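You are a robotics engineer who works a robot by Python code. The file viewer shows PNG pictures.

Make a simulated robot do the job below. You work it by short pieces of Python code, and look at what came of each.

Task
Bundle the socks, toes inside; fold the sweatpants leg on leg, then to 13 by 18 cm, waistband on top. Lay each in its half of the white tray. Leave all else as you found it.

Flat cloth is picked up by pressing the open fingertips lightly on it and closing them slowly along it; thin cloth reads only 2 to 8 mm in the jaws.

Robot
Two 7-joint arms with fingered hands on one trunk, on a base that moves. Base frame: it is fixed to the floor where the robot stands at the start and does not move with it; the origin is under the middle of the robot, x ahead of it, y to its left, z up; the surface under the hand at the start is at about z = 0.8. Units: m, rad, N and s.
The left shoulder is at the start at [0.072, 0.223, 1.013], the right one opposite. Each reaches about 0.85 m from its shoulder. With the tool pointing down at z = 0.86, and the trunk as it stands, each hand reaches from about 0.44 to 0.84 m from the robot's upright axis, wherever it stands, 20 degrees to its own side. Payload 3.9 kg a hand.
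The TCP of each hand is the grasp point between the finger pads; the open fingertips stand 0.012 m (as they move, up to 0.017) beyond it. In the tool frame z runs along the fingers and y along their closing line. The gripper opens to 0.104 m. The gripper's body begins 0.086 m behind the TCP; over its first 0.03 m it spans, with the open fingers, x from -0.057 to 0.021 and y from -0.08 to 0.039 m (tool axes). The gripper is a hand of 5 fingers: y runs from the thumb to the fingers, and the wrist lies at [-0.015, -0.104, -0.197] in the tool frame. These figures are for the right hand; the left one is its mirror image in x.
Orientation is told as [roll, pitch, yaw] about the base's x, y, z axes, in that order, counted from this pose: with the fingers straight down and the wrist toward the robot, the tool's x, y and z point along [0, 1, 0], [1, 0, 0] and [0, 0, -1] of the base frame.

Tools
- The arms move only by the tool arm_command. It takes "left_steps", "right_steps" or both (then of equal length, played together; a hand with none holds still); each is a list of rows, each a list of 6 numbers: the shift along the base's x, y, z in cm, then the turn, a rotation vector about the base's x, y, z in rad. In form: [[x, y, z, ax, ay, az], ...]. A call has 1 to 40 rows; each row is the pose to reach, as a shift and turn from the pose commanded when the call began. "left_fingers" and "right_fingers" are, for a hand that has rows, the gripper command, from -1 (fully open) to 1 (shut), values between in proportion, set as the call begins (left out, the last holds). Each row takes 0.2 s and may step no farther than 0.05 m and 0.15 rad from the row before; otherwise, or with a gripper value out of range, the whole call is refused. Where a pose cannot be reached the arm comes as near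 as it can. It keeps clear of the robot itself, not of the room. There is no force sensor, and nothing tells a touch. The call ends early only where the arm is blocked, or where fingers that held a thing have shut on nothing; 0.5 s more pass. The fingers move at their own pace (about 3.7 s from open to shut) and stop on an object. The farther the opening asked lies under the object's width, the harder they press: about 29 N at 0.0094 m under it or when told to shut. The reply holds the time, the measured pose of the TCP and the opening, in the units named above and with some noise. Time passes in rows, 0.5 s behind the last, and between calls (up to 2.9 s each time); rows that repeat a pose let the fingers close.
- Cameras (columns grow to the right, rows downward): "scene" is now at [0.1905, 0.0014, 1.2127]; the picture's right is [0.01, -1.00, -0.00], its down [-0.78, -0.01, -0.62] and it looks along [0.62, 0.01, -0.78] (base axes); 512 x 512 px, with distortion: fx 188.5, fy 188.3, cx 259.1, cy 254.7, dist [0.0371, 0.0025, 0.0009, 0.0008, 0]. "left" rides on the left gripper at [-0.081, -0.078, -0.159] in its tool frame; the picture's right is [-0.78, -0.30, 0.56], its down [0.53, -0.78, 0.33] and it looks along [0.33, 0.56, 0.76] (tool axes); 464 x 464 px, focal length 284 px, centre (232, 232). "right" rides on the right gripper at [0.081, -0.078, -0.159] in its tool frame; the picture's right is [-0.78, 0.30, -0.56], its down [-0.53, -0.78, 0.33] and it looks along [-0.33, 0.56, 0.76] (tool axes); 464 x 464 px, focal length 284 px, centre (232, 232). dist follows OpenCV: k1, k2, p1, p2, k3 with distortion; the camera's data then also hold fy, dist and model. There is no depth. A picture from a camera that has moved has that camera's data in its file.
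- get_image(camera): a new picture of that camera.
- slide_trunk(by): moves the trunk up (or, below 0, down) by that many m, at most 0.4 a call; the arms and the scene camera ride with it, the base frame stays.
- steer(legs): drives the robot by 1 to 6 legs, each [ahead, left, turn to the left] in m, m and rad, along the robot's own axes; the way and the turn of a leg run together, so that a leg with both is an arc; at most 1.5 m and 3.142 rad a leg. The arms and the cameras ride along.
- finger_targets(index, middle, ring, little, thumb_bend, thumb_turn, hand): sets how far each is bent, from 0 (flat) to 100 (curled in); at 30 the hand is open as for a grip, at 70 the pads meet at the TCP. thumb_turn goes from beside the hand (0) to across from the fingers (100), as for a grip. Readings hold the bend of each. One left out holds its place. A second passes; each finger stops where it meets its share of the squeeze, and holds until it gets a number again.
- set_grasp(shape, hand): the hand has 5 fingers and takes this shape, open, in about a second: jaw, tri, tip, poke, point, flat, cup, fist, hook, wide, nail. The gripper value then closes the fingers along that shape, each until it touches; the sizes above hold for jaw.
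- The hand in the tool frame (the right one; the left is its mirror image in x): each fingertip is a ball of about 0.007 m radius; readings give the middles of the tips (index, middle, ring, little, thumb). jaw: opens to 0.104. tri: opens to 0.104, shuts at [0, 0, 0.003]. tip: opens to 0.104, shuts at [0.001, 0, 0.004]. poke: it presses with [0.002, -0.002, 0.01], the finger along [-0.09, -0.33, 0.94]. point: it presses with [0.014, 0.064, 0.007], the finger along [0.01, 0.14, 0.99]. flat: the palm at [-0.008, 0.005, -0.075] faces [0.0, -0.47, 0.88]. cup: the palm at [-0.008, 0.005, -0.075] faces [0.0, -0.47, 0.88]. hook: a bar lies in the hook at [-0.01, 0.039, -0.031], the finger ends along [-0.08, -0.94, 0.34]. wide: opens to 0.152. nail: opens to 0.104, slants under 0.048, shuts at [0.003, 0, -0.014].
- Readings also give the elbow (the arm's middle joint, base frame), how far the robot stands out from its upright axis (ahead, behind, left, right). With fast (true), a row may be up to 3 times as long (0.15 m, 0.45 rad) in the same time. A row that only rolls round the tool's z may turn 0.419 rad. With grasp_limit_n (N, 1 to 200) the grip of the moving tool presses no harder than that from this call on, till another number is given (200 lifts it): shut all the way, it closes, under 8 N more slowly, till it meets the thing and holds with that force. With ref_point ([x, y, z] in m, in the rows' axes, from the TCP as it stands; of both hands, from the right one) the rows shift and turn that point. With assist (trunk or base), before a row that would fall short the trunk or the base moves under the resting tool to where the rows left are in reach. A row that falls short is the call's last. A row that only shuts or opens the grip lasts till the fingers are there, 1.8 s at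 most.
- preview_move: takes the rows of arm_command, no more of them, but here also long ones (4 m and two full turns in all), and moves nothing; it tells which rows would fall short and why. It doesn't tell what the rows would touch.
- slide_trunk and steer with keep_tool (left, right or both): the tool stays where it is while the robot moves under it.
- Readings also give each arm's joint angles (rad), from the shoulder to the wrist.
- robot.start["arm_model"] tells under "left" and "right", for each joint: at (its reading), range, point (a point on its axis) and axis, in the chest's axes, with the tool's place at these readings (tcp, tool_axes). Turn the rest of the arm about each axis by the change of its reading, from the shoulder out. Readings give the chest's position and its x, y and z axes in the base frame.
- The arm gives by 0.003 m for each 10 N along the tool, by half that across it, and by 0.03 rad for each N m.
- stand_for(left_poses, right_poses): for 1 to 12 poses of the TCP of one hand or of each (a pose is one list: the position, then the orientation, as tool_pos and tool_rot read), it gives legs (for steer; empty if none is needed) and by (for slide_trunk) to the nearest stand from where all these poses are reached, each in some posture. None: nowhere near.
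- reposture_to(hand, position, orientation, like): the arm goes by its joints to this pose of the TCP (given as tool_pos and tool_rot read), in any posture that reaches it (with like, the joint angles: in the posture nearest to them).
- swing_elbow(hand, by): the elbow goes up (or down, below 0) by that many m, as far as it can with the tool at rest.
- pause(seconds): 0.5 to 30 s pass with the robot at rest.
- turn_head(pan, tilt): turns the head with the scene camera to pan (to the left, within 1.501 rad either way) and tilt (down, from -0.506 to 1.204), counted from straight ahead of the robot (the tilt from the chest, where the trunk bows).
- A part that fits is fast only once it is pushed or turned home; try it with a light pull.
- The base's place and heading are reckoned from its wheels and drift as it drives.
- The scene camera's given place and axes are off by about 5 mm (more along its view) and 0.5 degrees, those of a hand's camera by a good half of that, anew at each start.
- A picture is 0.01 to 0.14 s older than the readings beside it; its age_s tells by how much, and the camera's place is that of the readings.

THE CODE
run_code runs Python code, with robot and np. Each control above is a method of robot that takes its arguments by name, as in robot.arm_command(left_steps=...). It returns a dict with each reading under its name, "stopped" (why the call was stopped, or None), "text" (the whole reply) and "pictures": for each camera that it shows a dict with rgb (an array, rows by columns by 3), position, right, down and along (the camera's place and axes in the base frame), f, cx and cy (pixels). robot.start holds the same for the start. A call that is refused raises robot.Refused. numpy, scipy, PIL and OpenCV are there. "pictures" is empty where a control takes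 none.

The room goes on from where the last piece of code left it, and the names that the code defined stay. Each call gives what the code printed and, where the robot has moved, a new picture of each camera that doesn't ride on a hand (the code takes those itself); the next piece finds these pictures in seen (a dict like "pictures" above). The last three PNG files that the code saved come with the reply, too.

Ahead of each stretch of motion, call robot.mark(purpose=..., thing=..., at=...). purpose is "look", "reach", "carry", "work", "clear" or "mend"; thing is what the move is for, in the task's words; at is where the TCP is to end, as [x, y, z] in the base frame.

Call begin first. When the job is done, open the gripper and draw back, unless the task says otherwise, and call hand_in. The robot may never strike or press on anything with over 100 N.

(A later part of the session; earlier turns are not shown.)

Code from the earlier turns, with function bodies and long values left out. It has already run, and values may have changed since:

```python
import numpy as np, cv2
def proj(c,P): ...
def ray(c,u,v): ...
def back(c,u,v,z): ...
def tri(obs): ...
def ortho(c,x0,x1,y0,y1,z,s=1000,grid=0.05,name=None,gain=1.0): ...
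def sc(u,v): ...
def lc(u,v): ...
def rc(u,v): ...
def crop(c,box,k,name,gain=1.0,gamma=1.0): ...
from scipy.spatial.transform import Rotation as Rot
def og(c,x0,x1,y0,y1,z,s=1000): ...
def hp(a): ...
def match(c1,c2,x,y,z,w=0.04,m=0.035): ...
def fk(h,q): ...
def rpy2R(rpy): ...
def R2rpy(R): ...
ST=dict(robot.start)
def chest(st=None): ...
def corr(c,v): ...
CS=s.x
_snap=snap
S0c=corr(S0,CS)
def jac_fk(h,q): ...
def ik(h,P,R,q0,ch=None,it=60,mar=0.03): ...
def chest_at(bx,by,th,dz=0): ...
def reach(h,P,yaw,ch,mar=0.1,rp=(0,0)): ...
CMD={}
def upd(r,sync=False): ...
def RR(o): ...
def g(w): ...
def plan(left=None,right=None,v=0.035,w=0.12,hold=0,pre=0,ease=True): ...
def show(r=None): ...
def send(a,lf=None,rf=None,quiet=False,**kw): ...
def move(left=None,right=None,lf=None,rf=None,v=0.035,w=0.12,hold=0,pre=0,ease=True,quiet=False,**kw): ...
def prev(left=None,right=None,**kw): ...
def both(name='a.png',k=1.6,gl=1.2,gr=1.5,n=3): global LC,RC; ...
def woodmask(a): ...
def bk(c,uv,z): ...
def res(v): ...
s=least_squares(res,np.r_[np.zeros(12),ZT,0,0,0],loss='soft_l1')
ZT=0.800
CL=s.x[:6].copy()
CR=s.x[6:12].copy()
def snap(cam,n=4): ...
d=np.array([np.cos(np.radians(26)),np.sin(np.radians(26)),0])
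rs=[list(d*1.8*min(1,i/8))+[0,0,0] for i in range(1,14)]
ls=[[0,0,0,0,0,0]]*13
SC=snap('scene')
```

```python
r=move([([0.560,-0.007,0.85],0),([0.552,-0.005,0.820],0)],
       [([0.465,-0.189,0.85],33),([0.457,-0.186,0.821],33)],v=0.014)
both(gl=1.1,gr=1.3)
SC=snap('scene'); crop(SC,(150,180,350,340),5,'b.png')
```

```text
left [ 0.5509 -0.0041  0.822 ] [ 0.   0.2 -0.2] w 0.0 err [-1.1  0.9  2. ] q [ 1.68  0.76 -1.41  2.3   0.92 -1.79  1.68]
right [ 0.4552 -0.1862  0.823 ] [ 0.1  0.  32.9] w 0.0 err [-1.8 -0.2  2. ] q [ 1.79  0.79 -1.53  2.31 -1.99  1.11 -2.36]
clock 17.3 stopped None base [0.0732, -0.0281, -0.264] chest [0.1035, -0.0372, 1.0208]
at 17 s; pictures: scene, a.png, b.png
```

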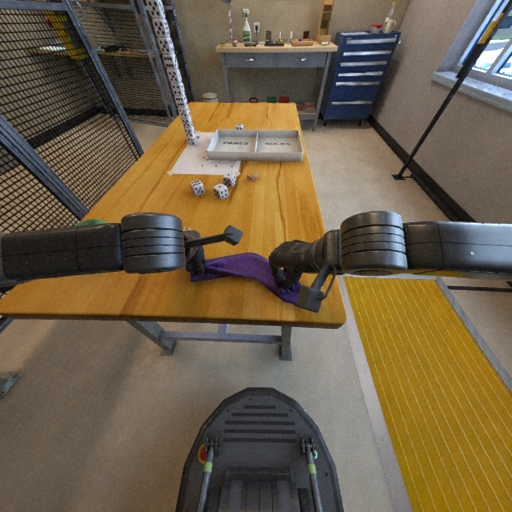

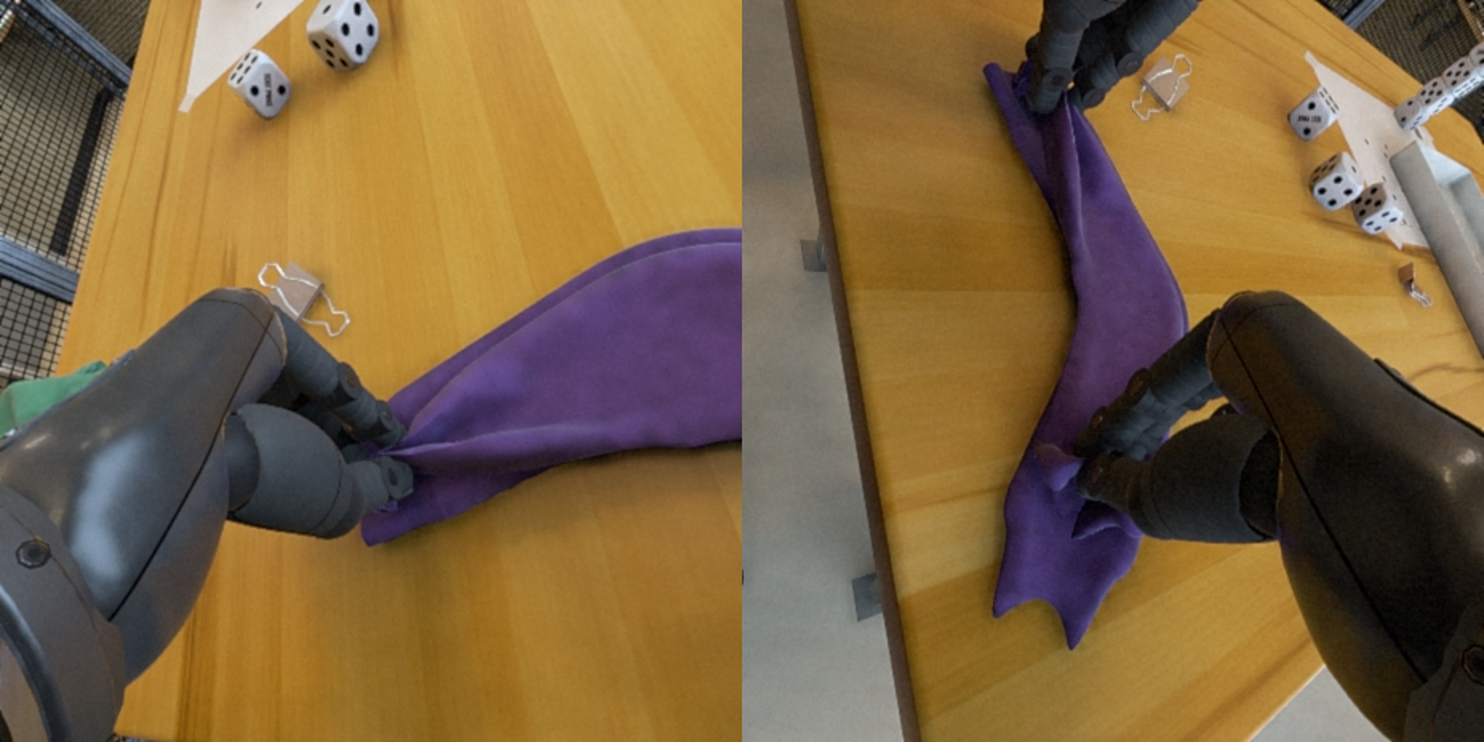

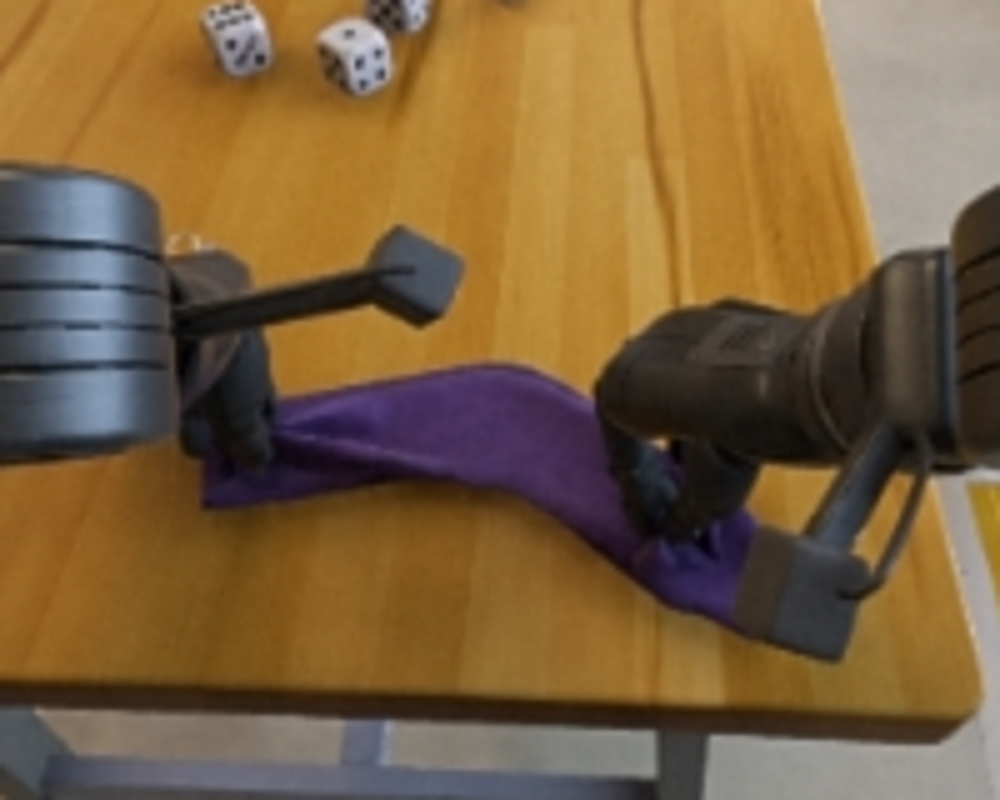

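```python
robot.mark(purpose='clear',thing='socks',at=[0.437,-0.198,0.86])
Lw=[([0.552,-0.005,0.823],0,0.0004),([0.553,0.0,0.86],0,0.018),([0.575,0.06,0.91],-8),([0.60,0.11,0.93],-15)]
Rw=[([0.442,-0.196,0.824],33,0.0025),([0.438,-0.198,0.86],28,0.018),([0.437,-0.198,0.875],-15),([0.437,-0.198,0.855],-57)]
a=plan(Lw,Rw,w=0.13); print(len(a['left_steps']),robot.preview_move(**a)['text'])
r=send(a,lf=0.066,rf=0.08)
both(gl=1.1,gr=1.3)
SC=snap('scene'); crop(SC,(150,180,350,340),5,'b.png')
```

```text
24 every row is in reach
left fingertips at the last pose, as now bent (base frame): [[0.601, 0.103, 0.927], [0.601, 0.123, 0.927], [0.606, 0.137, 0.931], [0.648, 0.142, 0.943], [0.588, 0.113, 0.927]]
right fingertips at the last pose, as now bent (base frame): [[0.444, -0.198, 0.851], [0.43, -0.206, 0.852], [0.413, -0.212, 0.855], [0.401, -0.223, 0.868], [0.433, -0.192, 0.852]]
left [0.5987 0.1107 0.9311] [ -0.3   0.1 -14.7] w 0.0646 err [-1.3  0.7  1.1] q [ 1.85  1.19 -1.21  2.19  1.3  -1.54  0.96]
right [ 0.4357 -0.1967  0.8565] [  0.1  -0.1 -57. ] w 0.0809 err [-1.3  1.3  1.5] q [ 2.31  0.26 -1.87  2.21 -1.59  1.71 -0.55]
clock 23.2 stopped None base [0.0732, -0.0281, -0.264] chest [0.1035, -0.0358, 1.0209]
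at 23 s; pictures: scene, a.png, b.png
```

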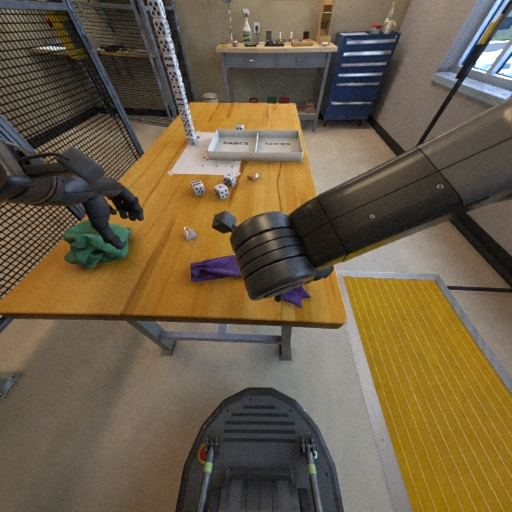

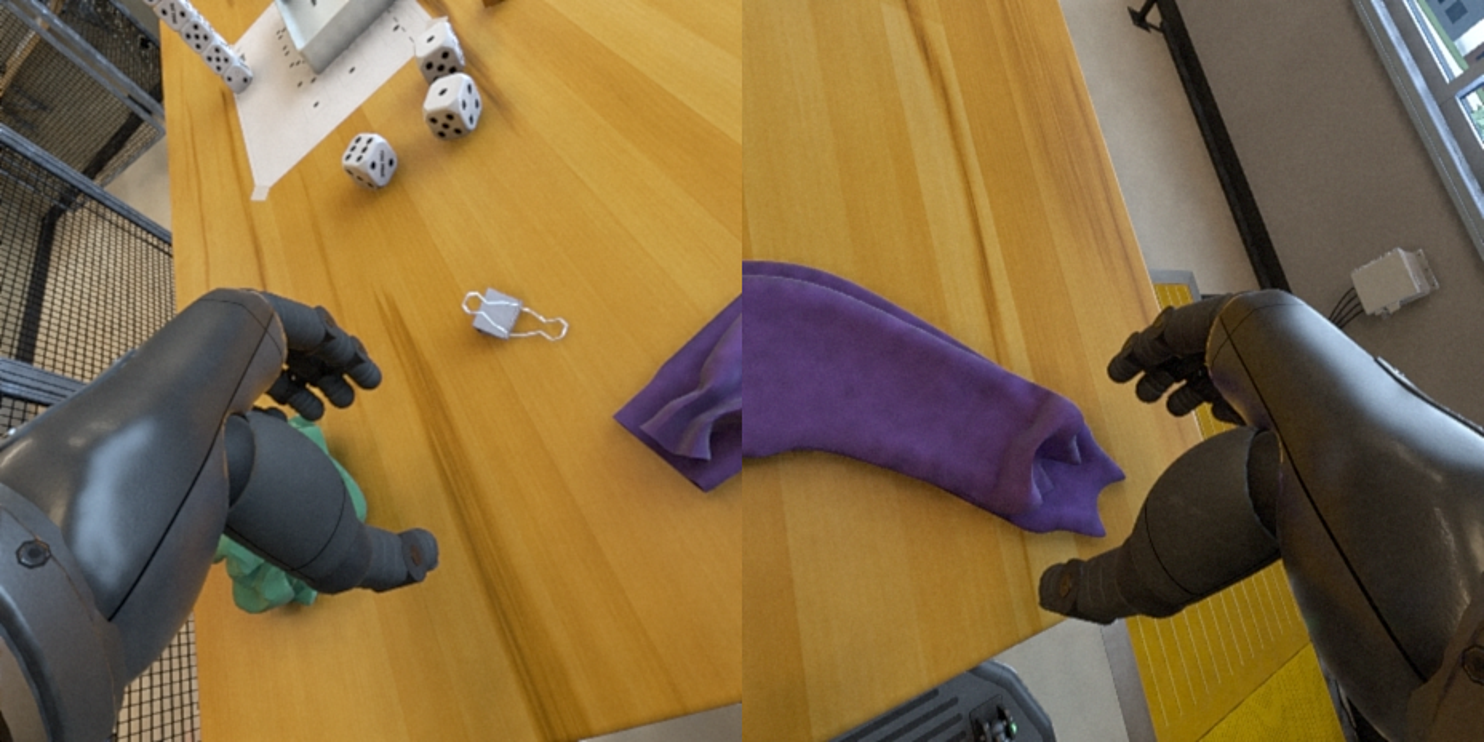

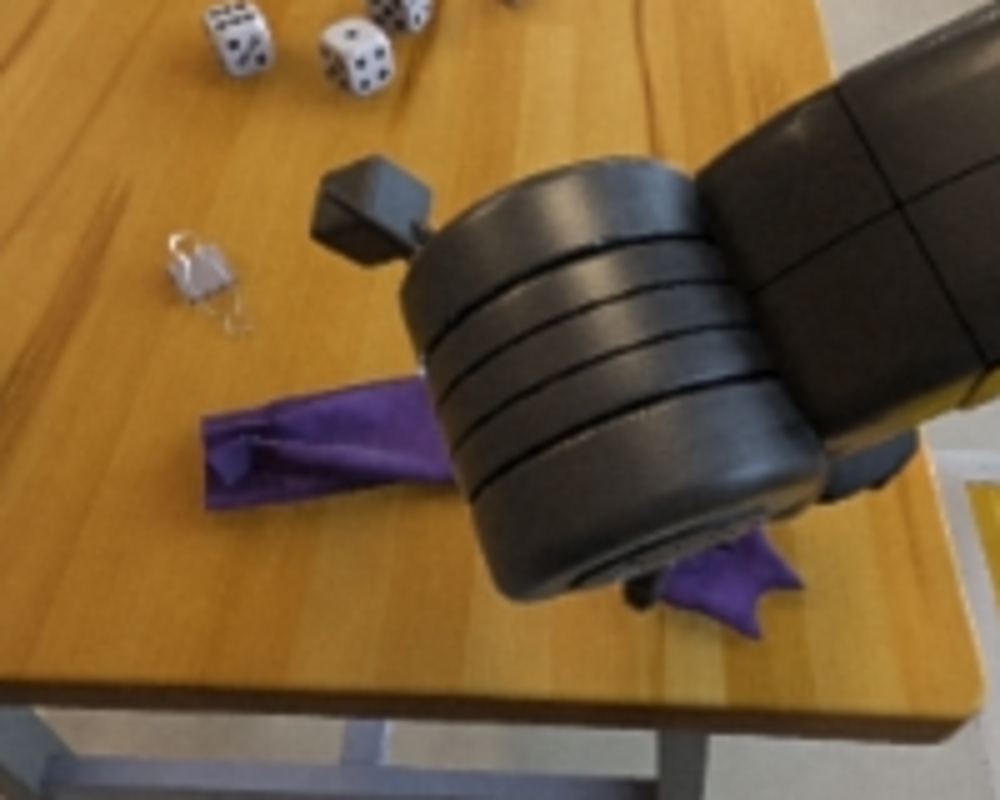

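```python
def tips(h):
    P=np.array(ST[h+'_tool_pos']); R=rpy2R(ST[h+'_tool_rot']); return np.array(ST[h+'_fingertips'])@R.T+P
ortho(RC,0.35,0.62,-0.3,-0.03,ZT+0.006,s=3500,name='a.png',gain=1.6,grid=0.02)
print(np.round(tips('right'),3))
def Rt(yaw,ty=0,tx=0):
    # yaw (deg), then turns about the tool's own y and x (deg)
    return RR(yaw)@Rot.from_euler('y',ty,degrees=True).as_matrix()@Rot.from_euler('x',tx,degrees=True).as_matrix()
print(np.round(Rt(-57,-45),2))
```

```text
[[ 0.466 -0.233  0.852]
 [ 0.452 -0.242  0.853]
 [ 0.438 -0.251  0.856]
 [ 0.425 -0.26   0.871]
 [ 0.41  -0.156  0.854]]
[[ 0.59  0.54 -0.59]
 [ 0.39 -0.84 -0.39]
 [-0.71  0.   -0.71]]
at 23 s; pictures: a.png
```

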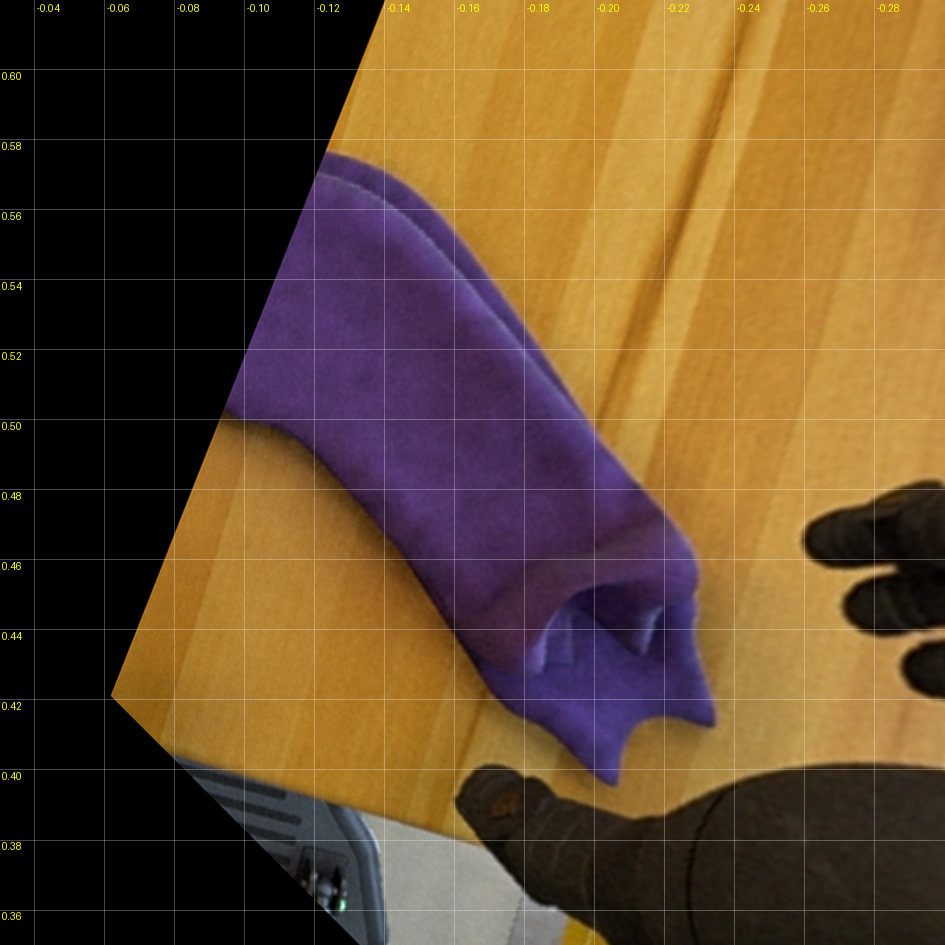

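```python
P0=np.array([0.446,-0.194,0.8095]); e=np.array([np.cos(np.radians(33)),np.sin(np.radians(33)),0]); Z=np.array([0,0,1.])
fold=[(P0+0.012*e+0.035*Z,Rt(-57,-12),0.012),(P0+0.048*e+0.058*Z,Rt(-57,-32),0.014),(P0+0.085*e+0.03*Z,Rt(-57,-45),0.014)]
prev(right=[(P0,-57)]+fold)
robot.mark(purpose='reach',thing='toes of the socks',at=P0.tolist())
r=move(right=[(P0,-57)],v=0.016,quiet=True)
robot.mark(purpose='work',thing='socks',at=fold[-1][0].tolist())
r=send({'right_steps':[[0]*6]*12},rf=0)
print(ST['right_fingertips'])
both(gl=1.1,gr=1.3)
```

```text
12 rows: right hand would fall short: row 12 (row 12: the arm would meet the robot's body; short by 0.007 m and 0.017 rad; the last pose is in reach with the trunk moved by 0.05 m; with assist the robot looks for a place from which the rows are in reach)
right fingertips at the last pose, as now bent (base frame): [[0.543, -0.186, 0.834], [0.533, -0.192, 0.846], [0.525, -0.197, 0.861], [0.525, -0.198, 0.882], [0.488, -0.108, 0.839]]
left [0.5986 0.1107 0.9312] [ -0.3   0.1 -14.7] w 0.0646 err [-1.4  0.7  1.2] q [ 1.85  1.19 -1.21  2.19  1.3  -1.54  0.96]
right [ 0.4446 -0.1928  0.8126] [  0.   0. -57.] w 0.0 err [-1.4  1.2  3.1] q [ 2.22  0.21 -1.95  2.18 -1.69  1.67 -0.5 ]
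clock 30.4 stopped None base [0.0732, -0.0281, -0.264] chest [0.1032, -0.0356, 1.0209]
[[0.0073, 0.0037, 0.0049], [-0.0124, 0.0036, 0.0059], [-0.0282, -0.0004, 0.0006], [-0.0425, 0.0019, -0.0117], [-0.0004, -0.01, 0.004]]
at 31 s; pictures: scene, a.png
```

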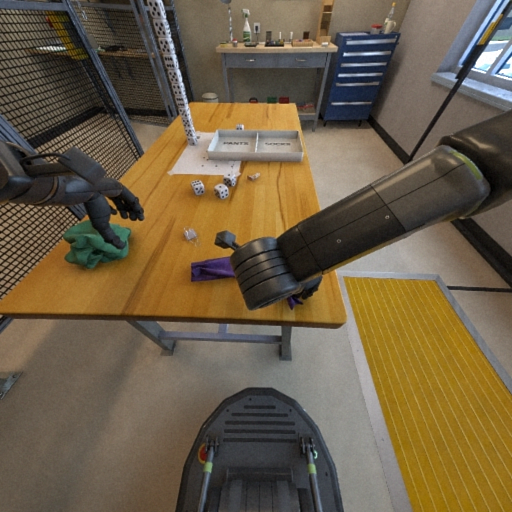

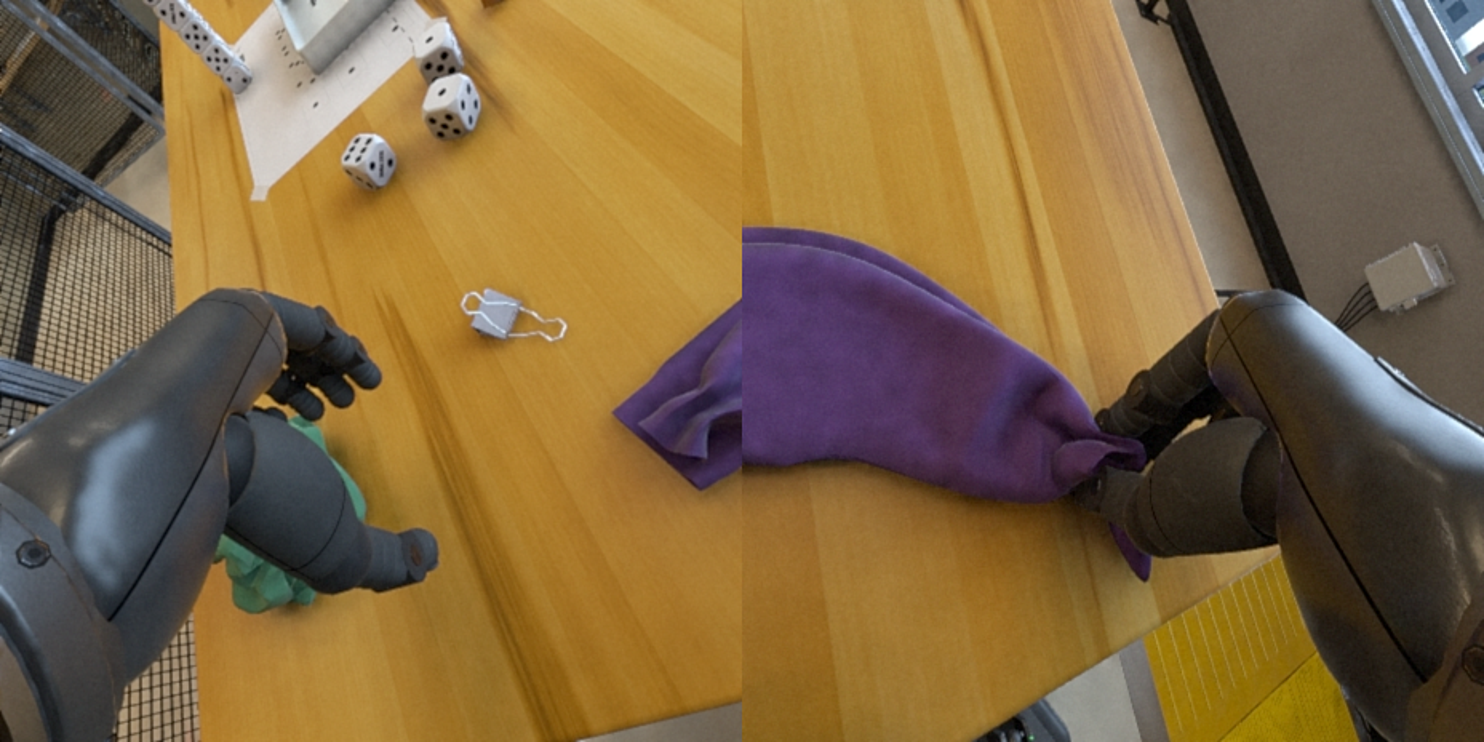

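```python
for yaw,ty in ((-57,-45),(-57,-40),(-50,-45),(-50,-50)):
    fold=[(P0+0.012*e+0.035*Z,Rt(-57,-12),0.012),(P0+0.048*e+0.058*Z,Rt((yaw-57)/2,ty*.7),0.014),(P0+0.085*e+0.03*Z,Rt(yaw,ty),0.014)]
    print(yaw,ty); prev(right=fold)
Lp=CMD['left'][0]
fold=[(P0+0.012*e+0.035*Z,Rt(-57,-12),0.012),(P0+0.048*e+0.058*Z,Rt(-57,-32),0.014),(P0+0.085*e+0.03*Z,Rt(-57,-45),0.014)]
prev(left=[(Lp+[0,0.02*i,0.005*i],None) for i in (1,2,3)],right=fold)
```

```text
-57 -45
11 rows: right hand would fall short: row 11 (row 11: the arm would meet the robot's body; short by 0.007 m and 0.017 rad; the last pose is in reach with the trunk moved by 0.05 m; with assist the robot looks for a place from which the rows are in reach)
right fingertips at the last pose, as now bent (base frame): [[0.519, -0.15, 0.832], [0.508, -0.157, 0.846], [0.499, -0.158, 0.86], [0.499, -0.161, 0.88], [0.508, -0.14, 0.838]]
-57 -40
11 rows: every row is in reach
right fingertips at the last pose, as now bent (base frame): [[0.52, -0.149, 0.832], [0.508, -0.157, 0.845], [0.497, -0.159, 0.858], [0.496, -0.163, 0.878], [0.508, -0.14, 0.838]]
-50 -45
11 rows: every row is in reach
right fingertips at the last pose, as now bent (base frame): [[0.52, -0.149, 0.832], [0.509, -0.158, 0.846], [0.5, -0.16, 0.86], [0.5, -0.163, 0.88], [0.507, -0.141, 0.838]]
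-50 -50
11 rows: right hand would fall short: row 10, 11 (row 10: the arm would meet the robot's body; short by 0.006 m and 0.035 rad; no clear posture reaches the last pose from here; it does with the base 0.071 m ahead and 0.071 to the left; it does with the tool turned by [0.209, -0.07, -0.14] rad about the base axes; with assist the robot looks for a place from which the rows are in reach)
right fingertips at the last pose, as now bent (base frame): [[0.519, -0.15, 0.832], [0.51, -0.158, 0.847], [0.501, -0.159, 0.862], [0.503, -0.161, 0.881], [0.507, -0.142, 0.838]]
11 rows: right hand would fall short: row 11 (row 11: the arm would meet the robot's body; short by 0.007 m and 0.017 rad; the last pose is in reach with the trunk moved by 0.05 m; with assist the robot looks for a place from which the rows are in reach)
left fingertips at the last pose, as now bent (base frame): [[0.636, 0.154, 0.942], [0.64, 0.171, 0.942], [0.645, 0.187, 0.946], [0.647, 0.201, 0.957], [0.558, 0.181, 0.943]]
right fingertips at the last pose, as now bent (base frame): [[0.519, -0.15, 0.832], [0.508, -0.157, 0.846], [0.499, -0.158, 0.86], [0.499, -0.161, 0.88], [0.508, -0.14, 0.838]]
at 31 s; pictures: scene
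```

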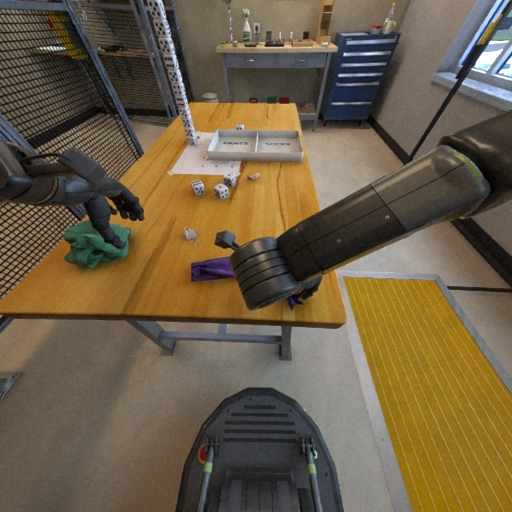

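```python
fold=[(P0+0.010*e+0.035*Z,Rt(-57,-12),0.012),(P0+0.048*e+0.060*Z,Rt(-54,-31),0.014),(P0+0.088*e+0.03*Z,Rt(-52,-43),0.014)]
prev(right=fold)
r=move(right=fold)
both(gl=1.1,gr=1.3)
SC=snap('scene'); crop(SC,(150,180,350,340),5,'b.png')
```

```text
11 rows: every row is in reach
right fingertips at the last pose, as now bent (base frame): [[0.522, -0.148, 0.832], [0.511, -0.156, 0.845], [0.502, -0.159, 0.859], [0.501, -0.161, 0.879], [0.51, -0.139, 0.838]]
left [0.5986 0.1106 0.9314] [ -0.3   0.1 -14.7] w 0.0646 err [-1.4  0.6  1.4] q [ 1.86  1.19 -1.2   2.19  1.3  -1.54  0.97]
right [ 0.5191 -0.1451  0.8408] [-43.    0.1 -51.8] w 0.0 err [-0.7  1.   1.3] q [ 2.15 -0.32 -2.09  1.21 -1.39  2.01 -1.46]
clock 33.2 stopped None base [0.0732, -0.0281, -0.264] chest [0.1044, -0.0349, 1.0203]
at 33 s; pictures: scene, a.png, b.png
```

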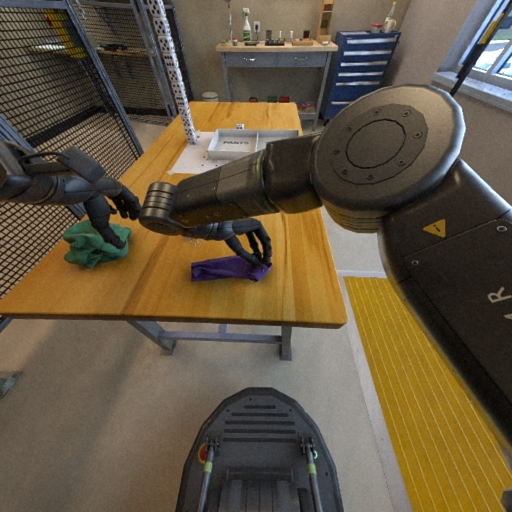

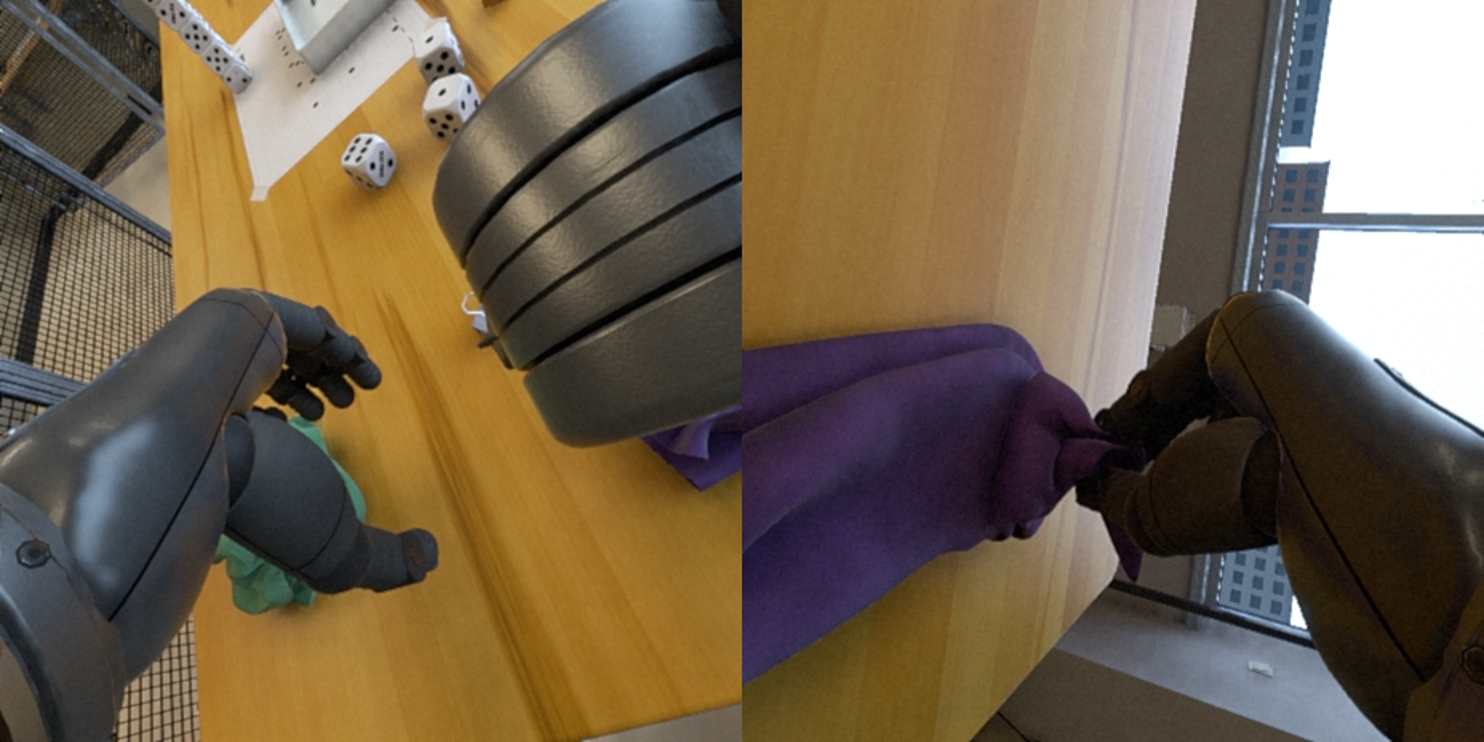

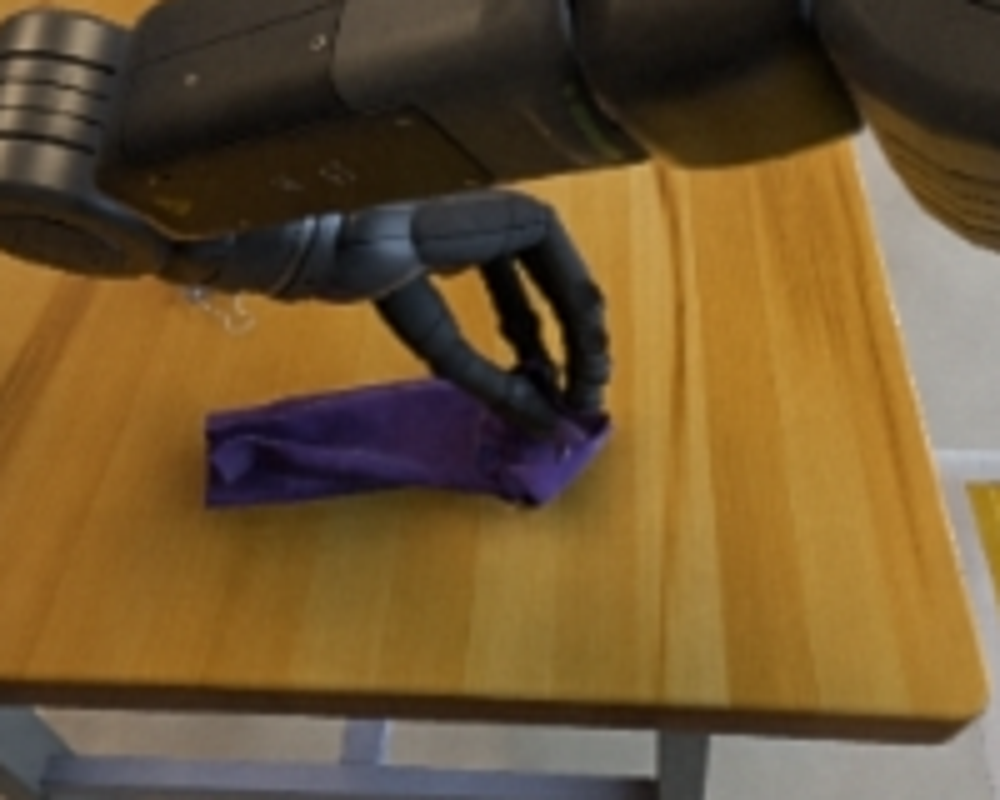

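```python
SC=snap('scene',8); RC=snap('right',8)
crop(SC,(220,235,290,295),14,'a.png',gain=1.7,gamma=0.8)
crop(RC,(100,180,300,380),5,'b.png',gain=2.0,gamma=0.7)
ortho(SC,0.42,0.64,-0.24,0.06,ZT+0.012,s=3500,name='c.png',gain=1.6,grid=0.02)
```

```text
at 33 s; pictures: a.png, b.png, c.png
```

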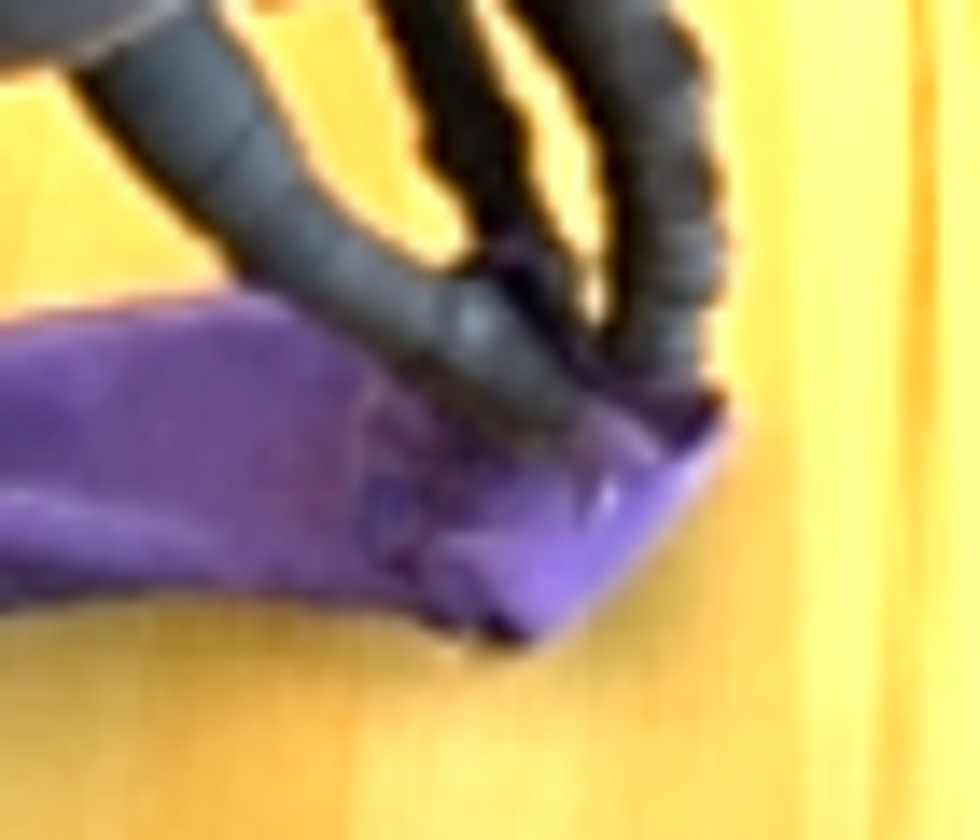

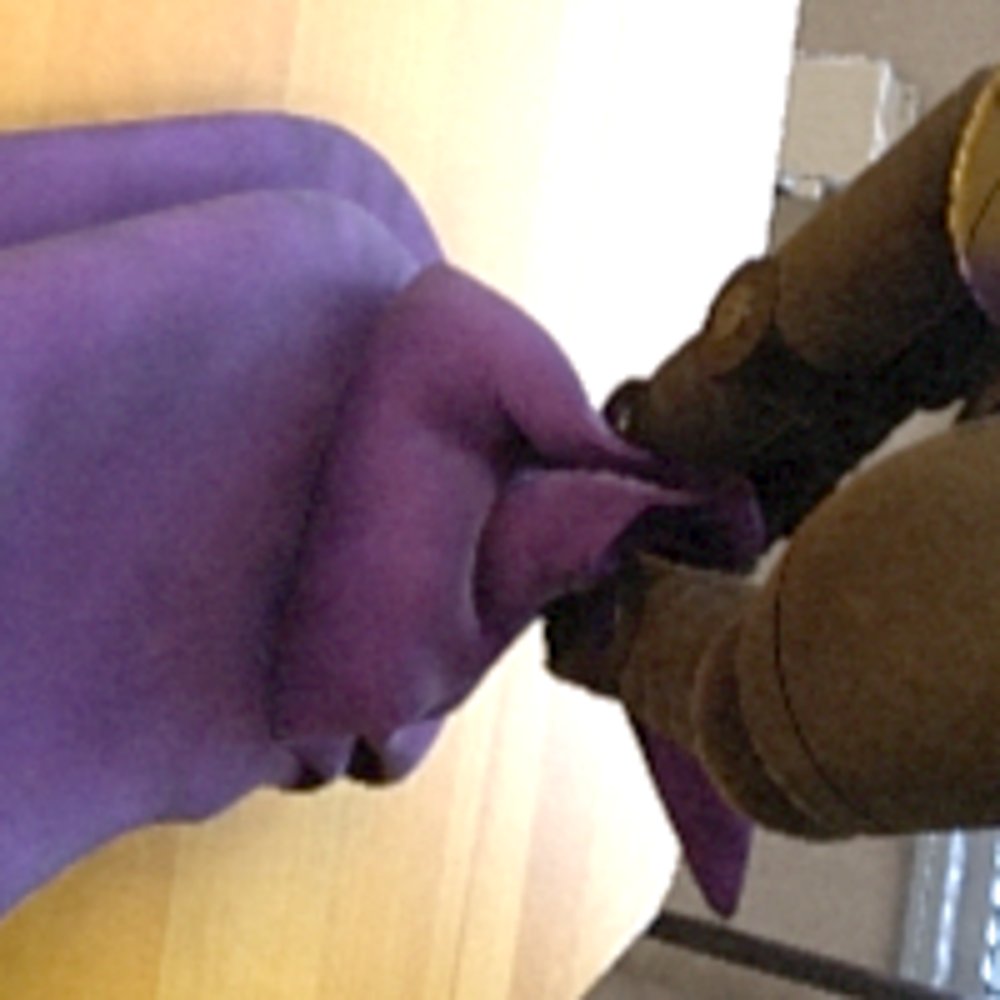

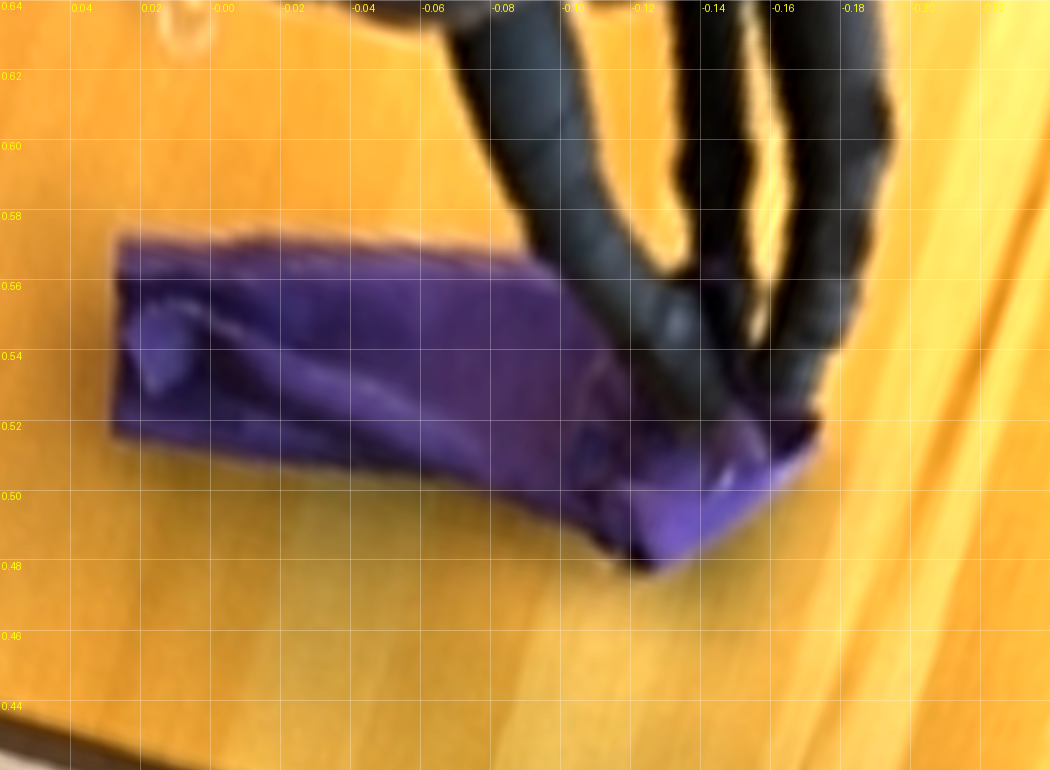

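```python
def cs(c,box,k,u,v): return (c,box[0]+(u+.5)/k-.5,box[1]+(v+.5)/k-.5)
A=lambda u,v: cs(SC,(220,235),14,u,v); B=lambda u,v: cs(RC,(100,180),5,u,v)
print('tip',tri([A(607,505),B(724,915)]))
print('fold near',tri([A(520,640),B(385,782)]))
print('front near',tri([A(400,560),B(275,735)]))
print('front far',back(RC,*B(420,275)[1:],0.818))
print(np.round(tips('right'),3))
```

```text
tip (array([ 0.47105045, -0.13715275,  0.85741126]), [array([-0.4,  0.6]), array([ 1.7, -1.9])])
fold near (array([ 0.48130519, -0.12697414,  0.80943204]), [array([ 0.4, -0.7]), array([-2.1,  2.2])])
front near (array([ 0.50142877, -0.10858179,  0.80787637]), [array([-0.1,  0.2]), array([ 0.7, -0.7])])
front far [ 0.55540939 -0.12556931  0.818     ]
[[ 0.523 -0.147  0.832]
 [ 0.511 -0.156  0.845]
 [ 0.502 -0.158  0.86 ]
 [ 0.502 -0.161  0.878]
 [ 0.511 -0.139  0.838]]
at 33 s; pictures: none, as the robot has not moved
```

```python
robot.mark(purpose='work',thing='socks',at=[0.548,-0.1,0.83])
W=[([0.537,-0.118,0.848],Rt(-36,-32),0.012),([0.548,-0.099,0.83],Rt(-18,-15),0.012)]
prev(right=W)
r=move(right=W,w=0.09)
both(gl=1.1,gr=1.5)
SC=snap('scene'); crop(SC,(170,220,300,310),8,'b.png',gain=1.3)
```

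```text
8 rows: every row is in reach
right fingertips at the last pose, as now bent (base frame): [[0.552, -0.095, 0.825], [0.546, -0.112, 0.83], [0.538, -0.124, 0.838], [0.537, -0.136, 0.854], [0.537, -0.096, 0.827]]
left [0.5987 0.1107 0.9311] [ -0.3   0.1 -14.7] w 0.0646 err [-1.3  0.7  1.1] q [ 1.85  1.19 -1.21  2.19  1.3  -1.54  0.96]
right [ 0.5471 -0.0982  0.8313] [-15.    0.  -18.1] w 0.0 err [-0.9  0.8  1.3] q [ 2.04 -0.01 -1.76  1.73 -1.95  1.7  -1.46]
clock 36.3 stopped None base [0.0732, -0.0281, -0.264] chest [0.1039, -0.0353, 1.0208]
at 36 s; pictures: scene, a.png, b.png
```

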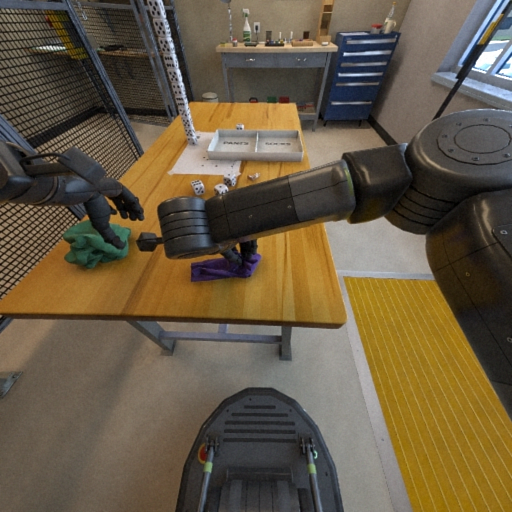

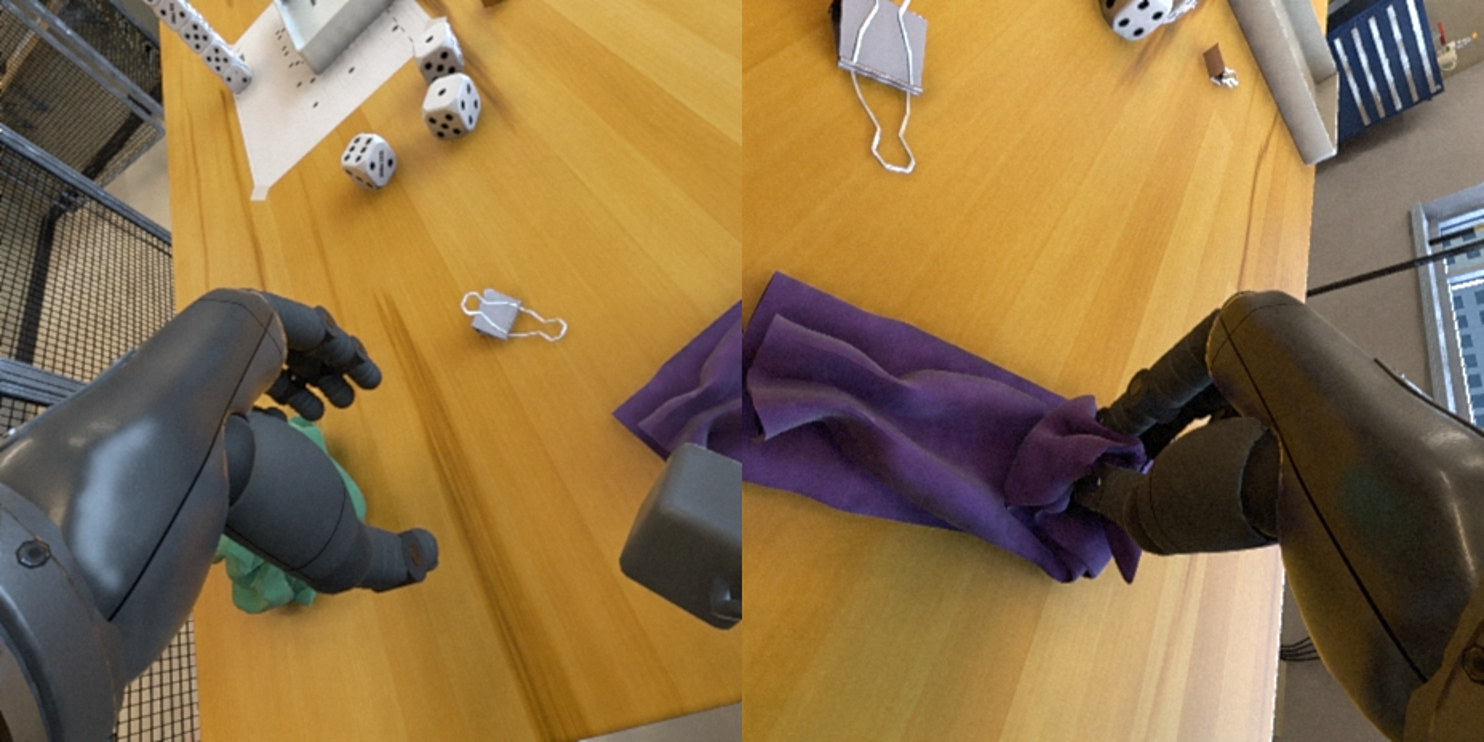

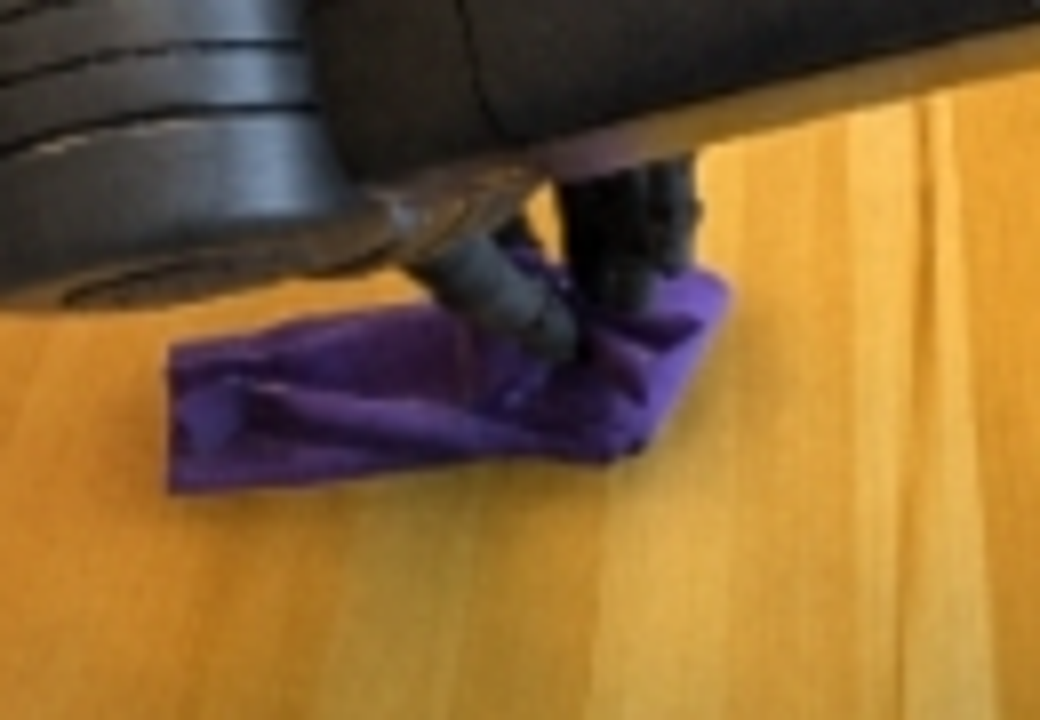

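```python
Lp=CMD['left'][0]
Lw=[(Lp+[0,0.03,0.01],-15),([0.61,0.2,0.96],-15),([0.615,0.25,0.975],-15),([0.62,0.27,0.98],-15)]
Rw=[([0.548,-0.099,0.832],Rt(-18,-14),0.0005),([0.549,-0.092,0.872],Rt(-25,-8),0.016),([0.551,-0.03,0.875],Rt(-60,0)),([0.552,0.008,0.845],Rt(-88,0))]
prev(Lw,Rw)
prev(Lw+[Lw[-1]]*4,Rw+[([0.552,0.008,0.81],Rt(-88,0)),([0.552,-0.03,0.875],Rt(-88,0,-15)),([0.545,-0.11,0.875],Rt(-92,0,-40)),([0.53,-0.16,0.84],Rt(-100,0,-55))],v=0.045,w=0.14)
print(np.round(Rt(-90,0,-40),2))
```

```text
17 rows: right hand would fall short: row 15, 16, 17 (row 15: the arm would meet the robot's body; short by 0.011 m and 0.105 rad; no clear posture reaches the last pose from here; it does with the base 0.071 m ahead and 0.071 to the left; it does with the tool turned by [0.262, 0.017, 0.0] rad about the base axes; with assist the robot looks for a place from which the rows are in reach)
left fingertips at the last pose, as now bent (base frame): [[0.656, 0.254, 0.977], [0.66, 0.271, 0.977], [0.665, 0.287, 0.981], [0.667, 0.301, 0.992], [0.578, 0.281, 0.978]]
right fingertips at the last pose, as now bent (base frame): [[0.558, 0.004, 0.841], [0.539, 0.004, 0.841], [0.523, 0.007, 0.845], [0.508, 0.005, 0.858], [0.55, 0.017, 0.842]]
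30 rows: right hand would fall short: row 17, 18, 19, 20, 21, 22, 23, 24, 25, 26, 27, 28, 29, 30 (row 17: the arm would meet the robot's body; short by 0.009 m and 0.105 rad; no clear posture reaches the last pose from here; it does with the base 0.212 m ahead and 0.212 to the left; with assist the robot looks for a place from which the rows are in reach)
left fingertips at the last pose, as now bent (base frame): [[0.656, 0.254, 0.977], [0.66, 0.271, 0.977], [0.665, 0.287, 0.981], [0.667, 0.301, 0.992], [0.578, 0.281, 0.978]]
right fingertips at the last pose, as now bent (base frame): [[0.534, -0.168, 0.843], [0.516, -0.164, 0.842], [0.501, -0.155, 0.841], [0.488, -0.143, 0.85], [0.529, -0.158, 0.832]]
[[ 1.    0.    0.  ]
 [ 0.   -0.77 -0.64]
 [ 0.    0.64 -0.77]]
at 36 s; pictures: scene
```

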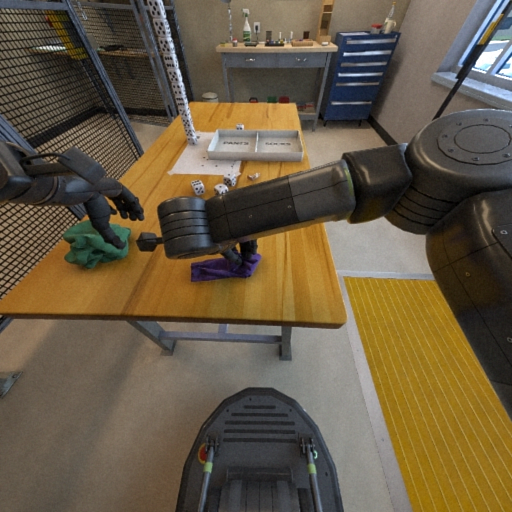

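```python
robot.mark(purpose='clear',thing='socks',at=[0.549,-0.085,0.88])
Rw=[([0.548,-0.099,0.832],Rt(-18,-14),0.0005),([0.549,-0.09,0.88],Rt(-28,-3),0.016)]
r=move(right=Rw,rf=0.05)
both(gl=1.1,gr=1.5)
SC=snap('scene'); crop(SC,(170,220,300,310),8,'b.png',gain=1.3)
# room at the left: fence foot and table legs on the floor
for uv in ((85,308),(205,317),(308,353),(0,255)): print(uv,np.round(back(S0c,*uv,0),2))
print('base front',np.round(back(S0c,268,388,0.25),2),np.round(back(S0c,268,388,0.1),2))
```

```text
left [0.5987 0.1106 0.931 ] [ -0.3   0.1 -14.7] w 0.0646 err [-1.3  0.6  1. ] q [ 1.85  1.19 -1.21  2.19  1.3  -1.54  0.96]
right [ 0.548  -0.0899  0.8817] [ -3.   -0.1 -28.2] w 0.0506 err [-1.   0.1  1.7] q [ 2.08  0.05 -1.63  1.76 -1.9   1.74 -1.26]
clock 39.4 stopped None base [0.0732, -0.0281, -0.264] chest [0.104, -0.0355, 1.0208]
(85, 308) [0.69 1.14 0.  ]
(205, 317) [0.63 0.36 0.  ]
(308, 353) [ 0.43 -0.27  0.  ]
(0, 255) [1.13 2.   0.  ]
base front [ 0.25 -0.03  0.25] [ 0.26 -0.04  0.1 ]
at 39 s; pictures: scene, a.png, b.png
```

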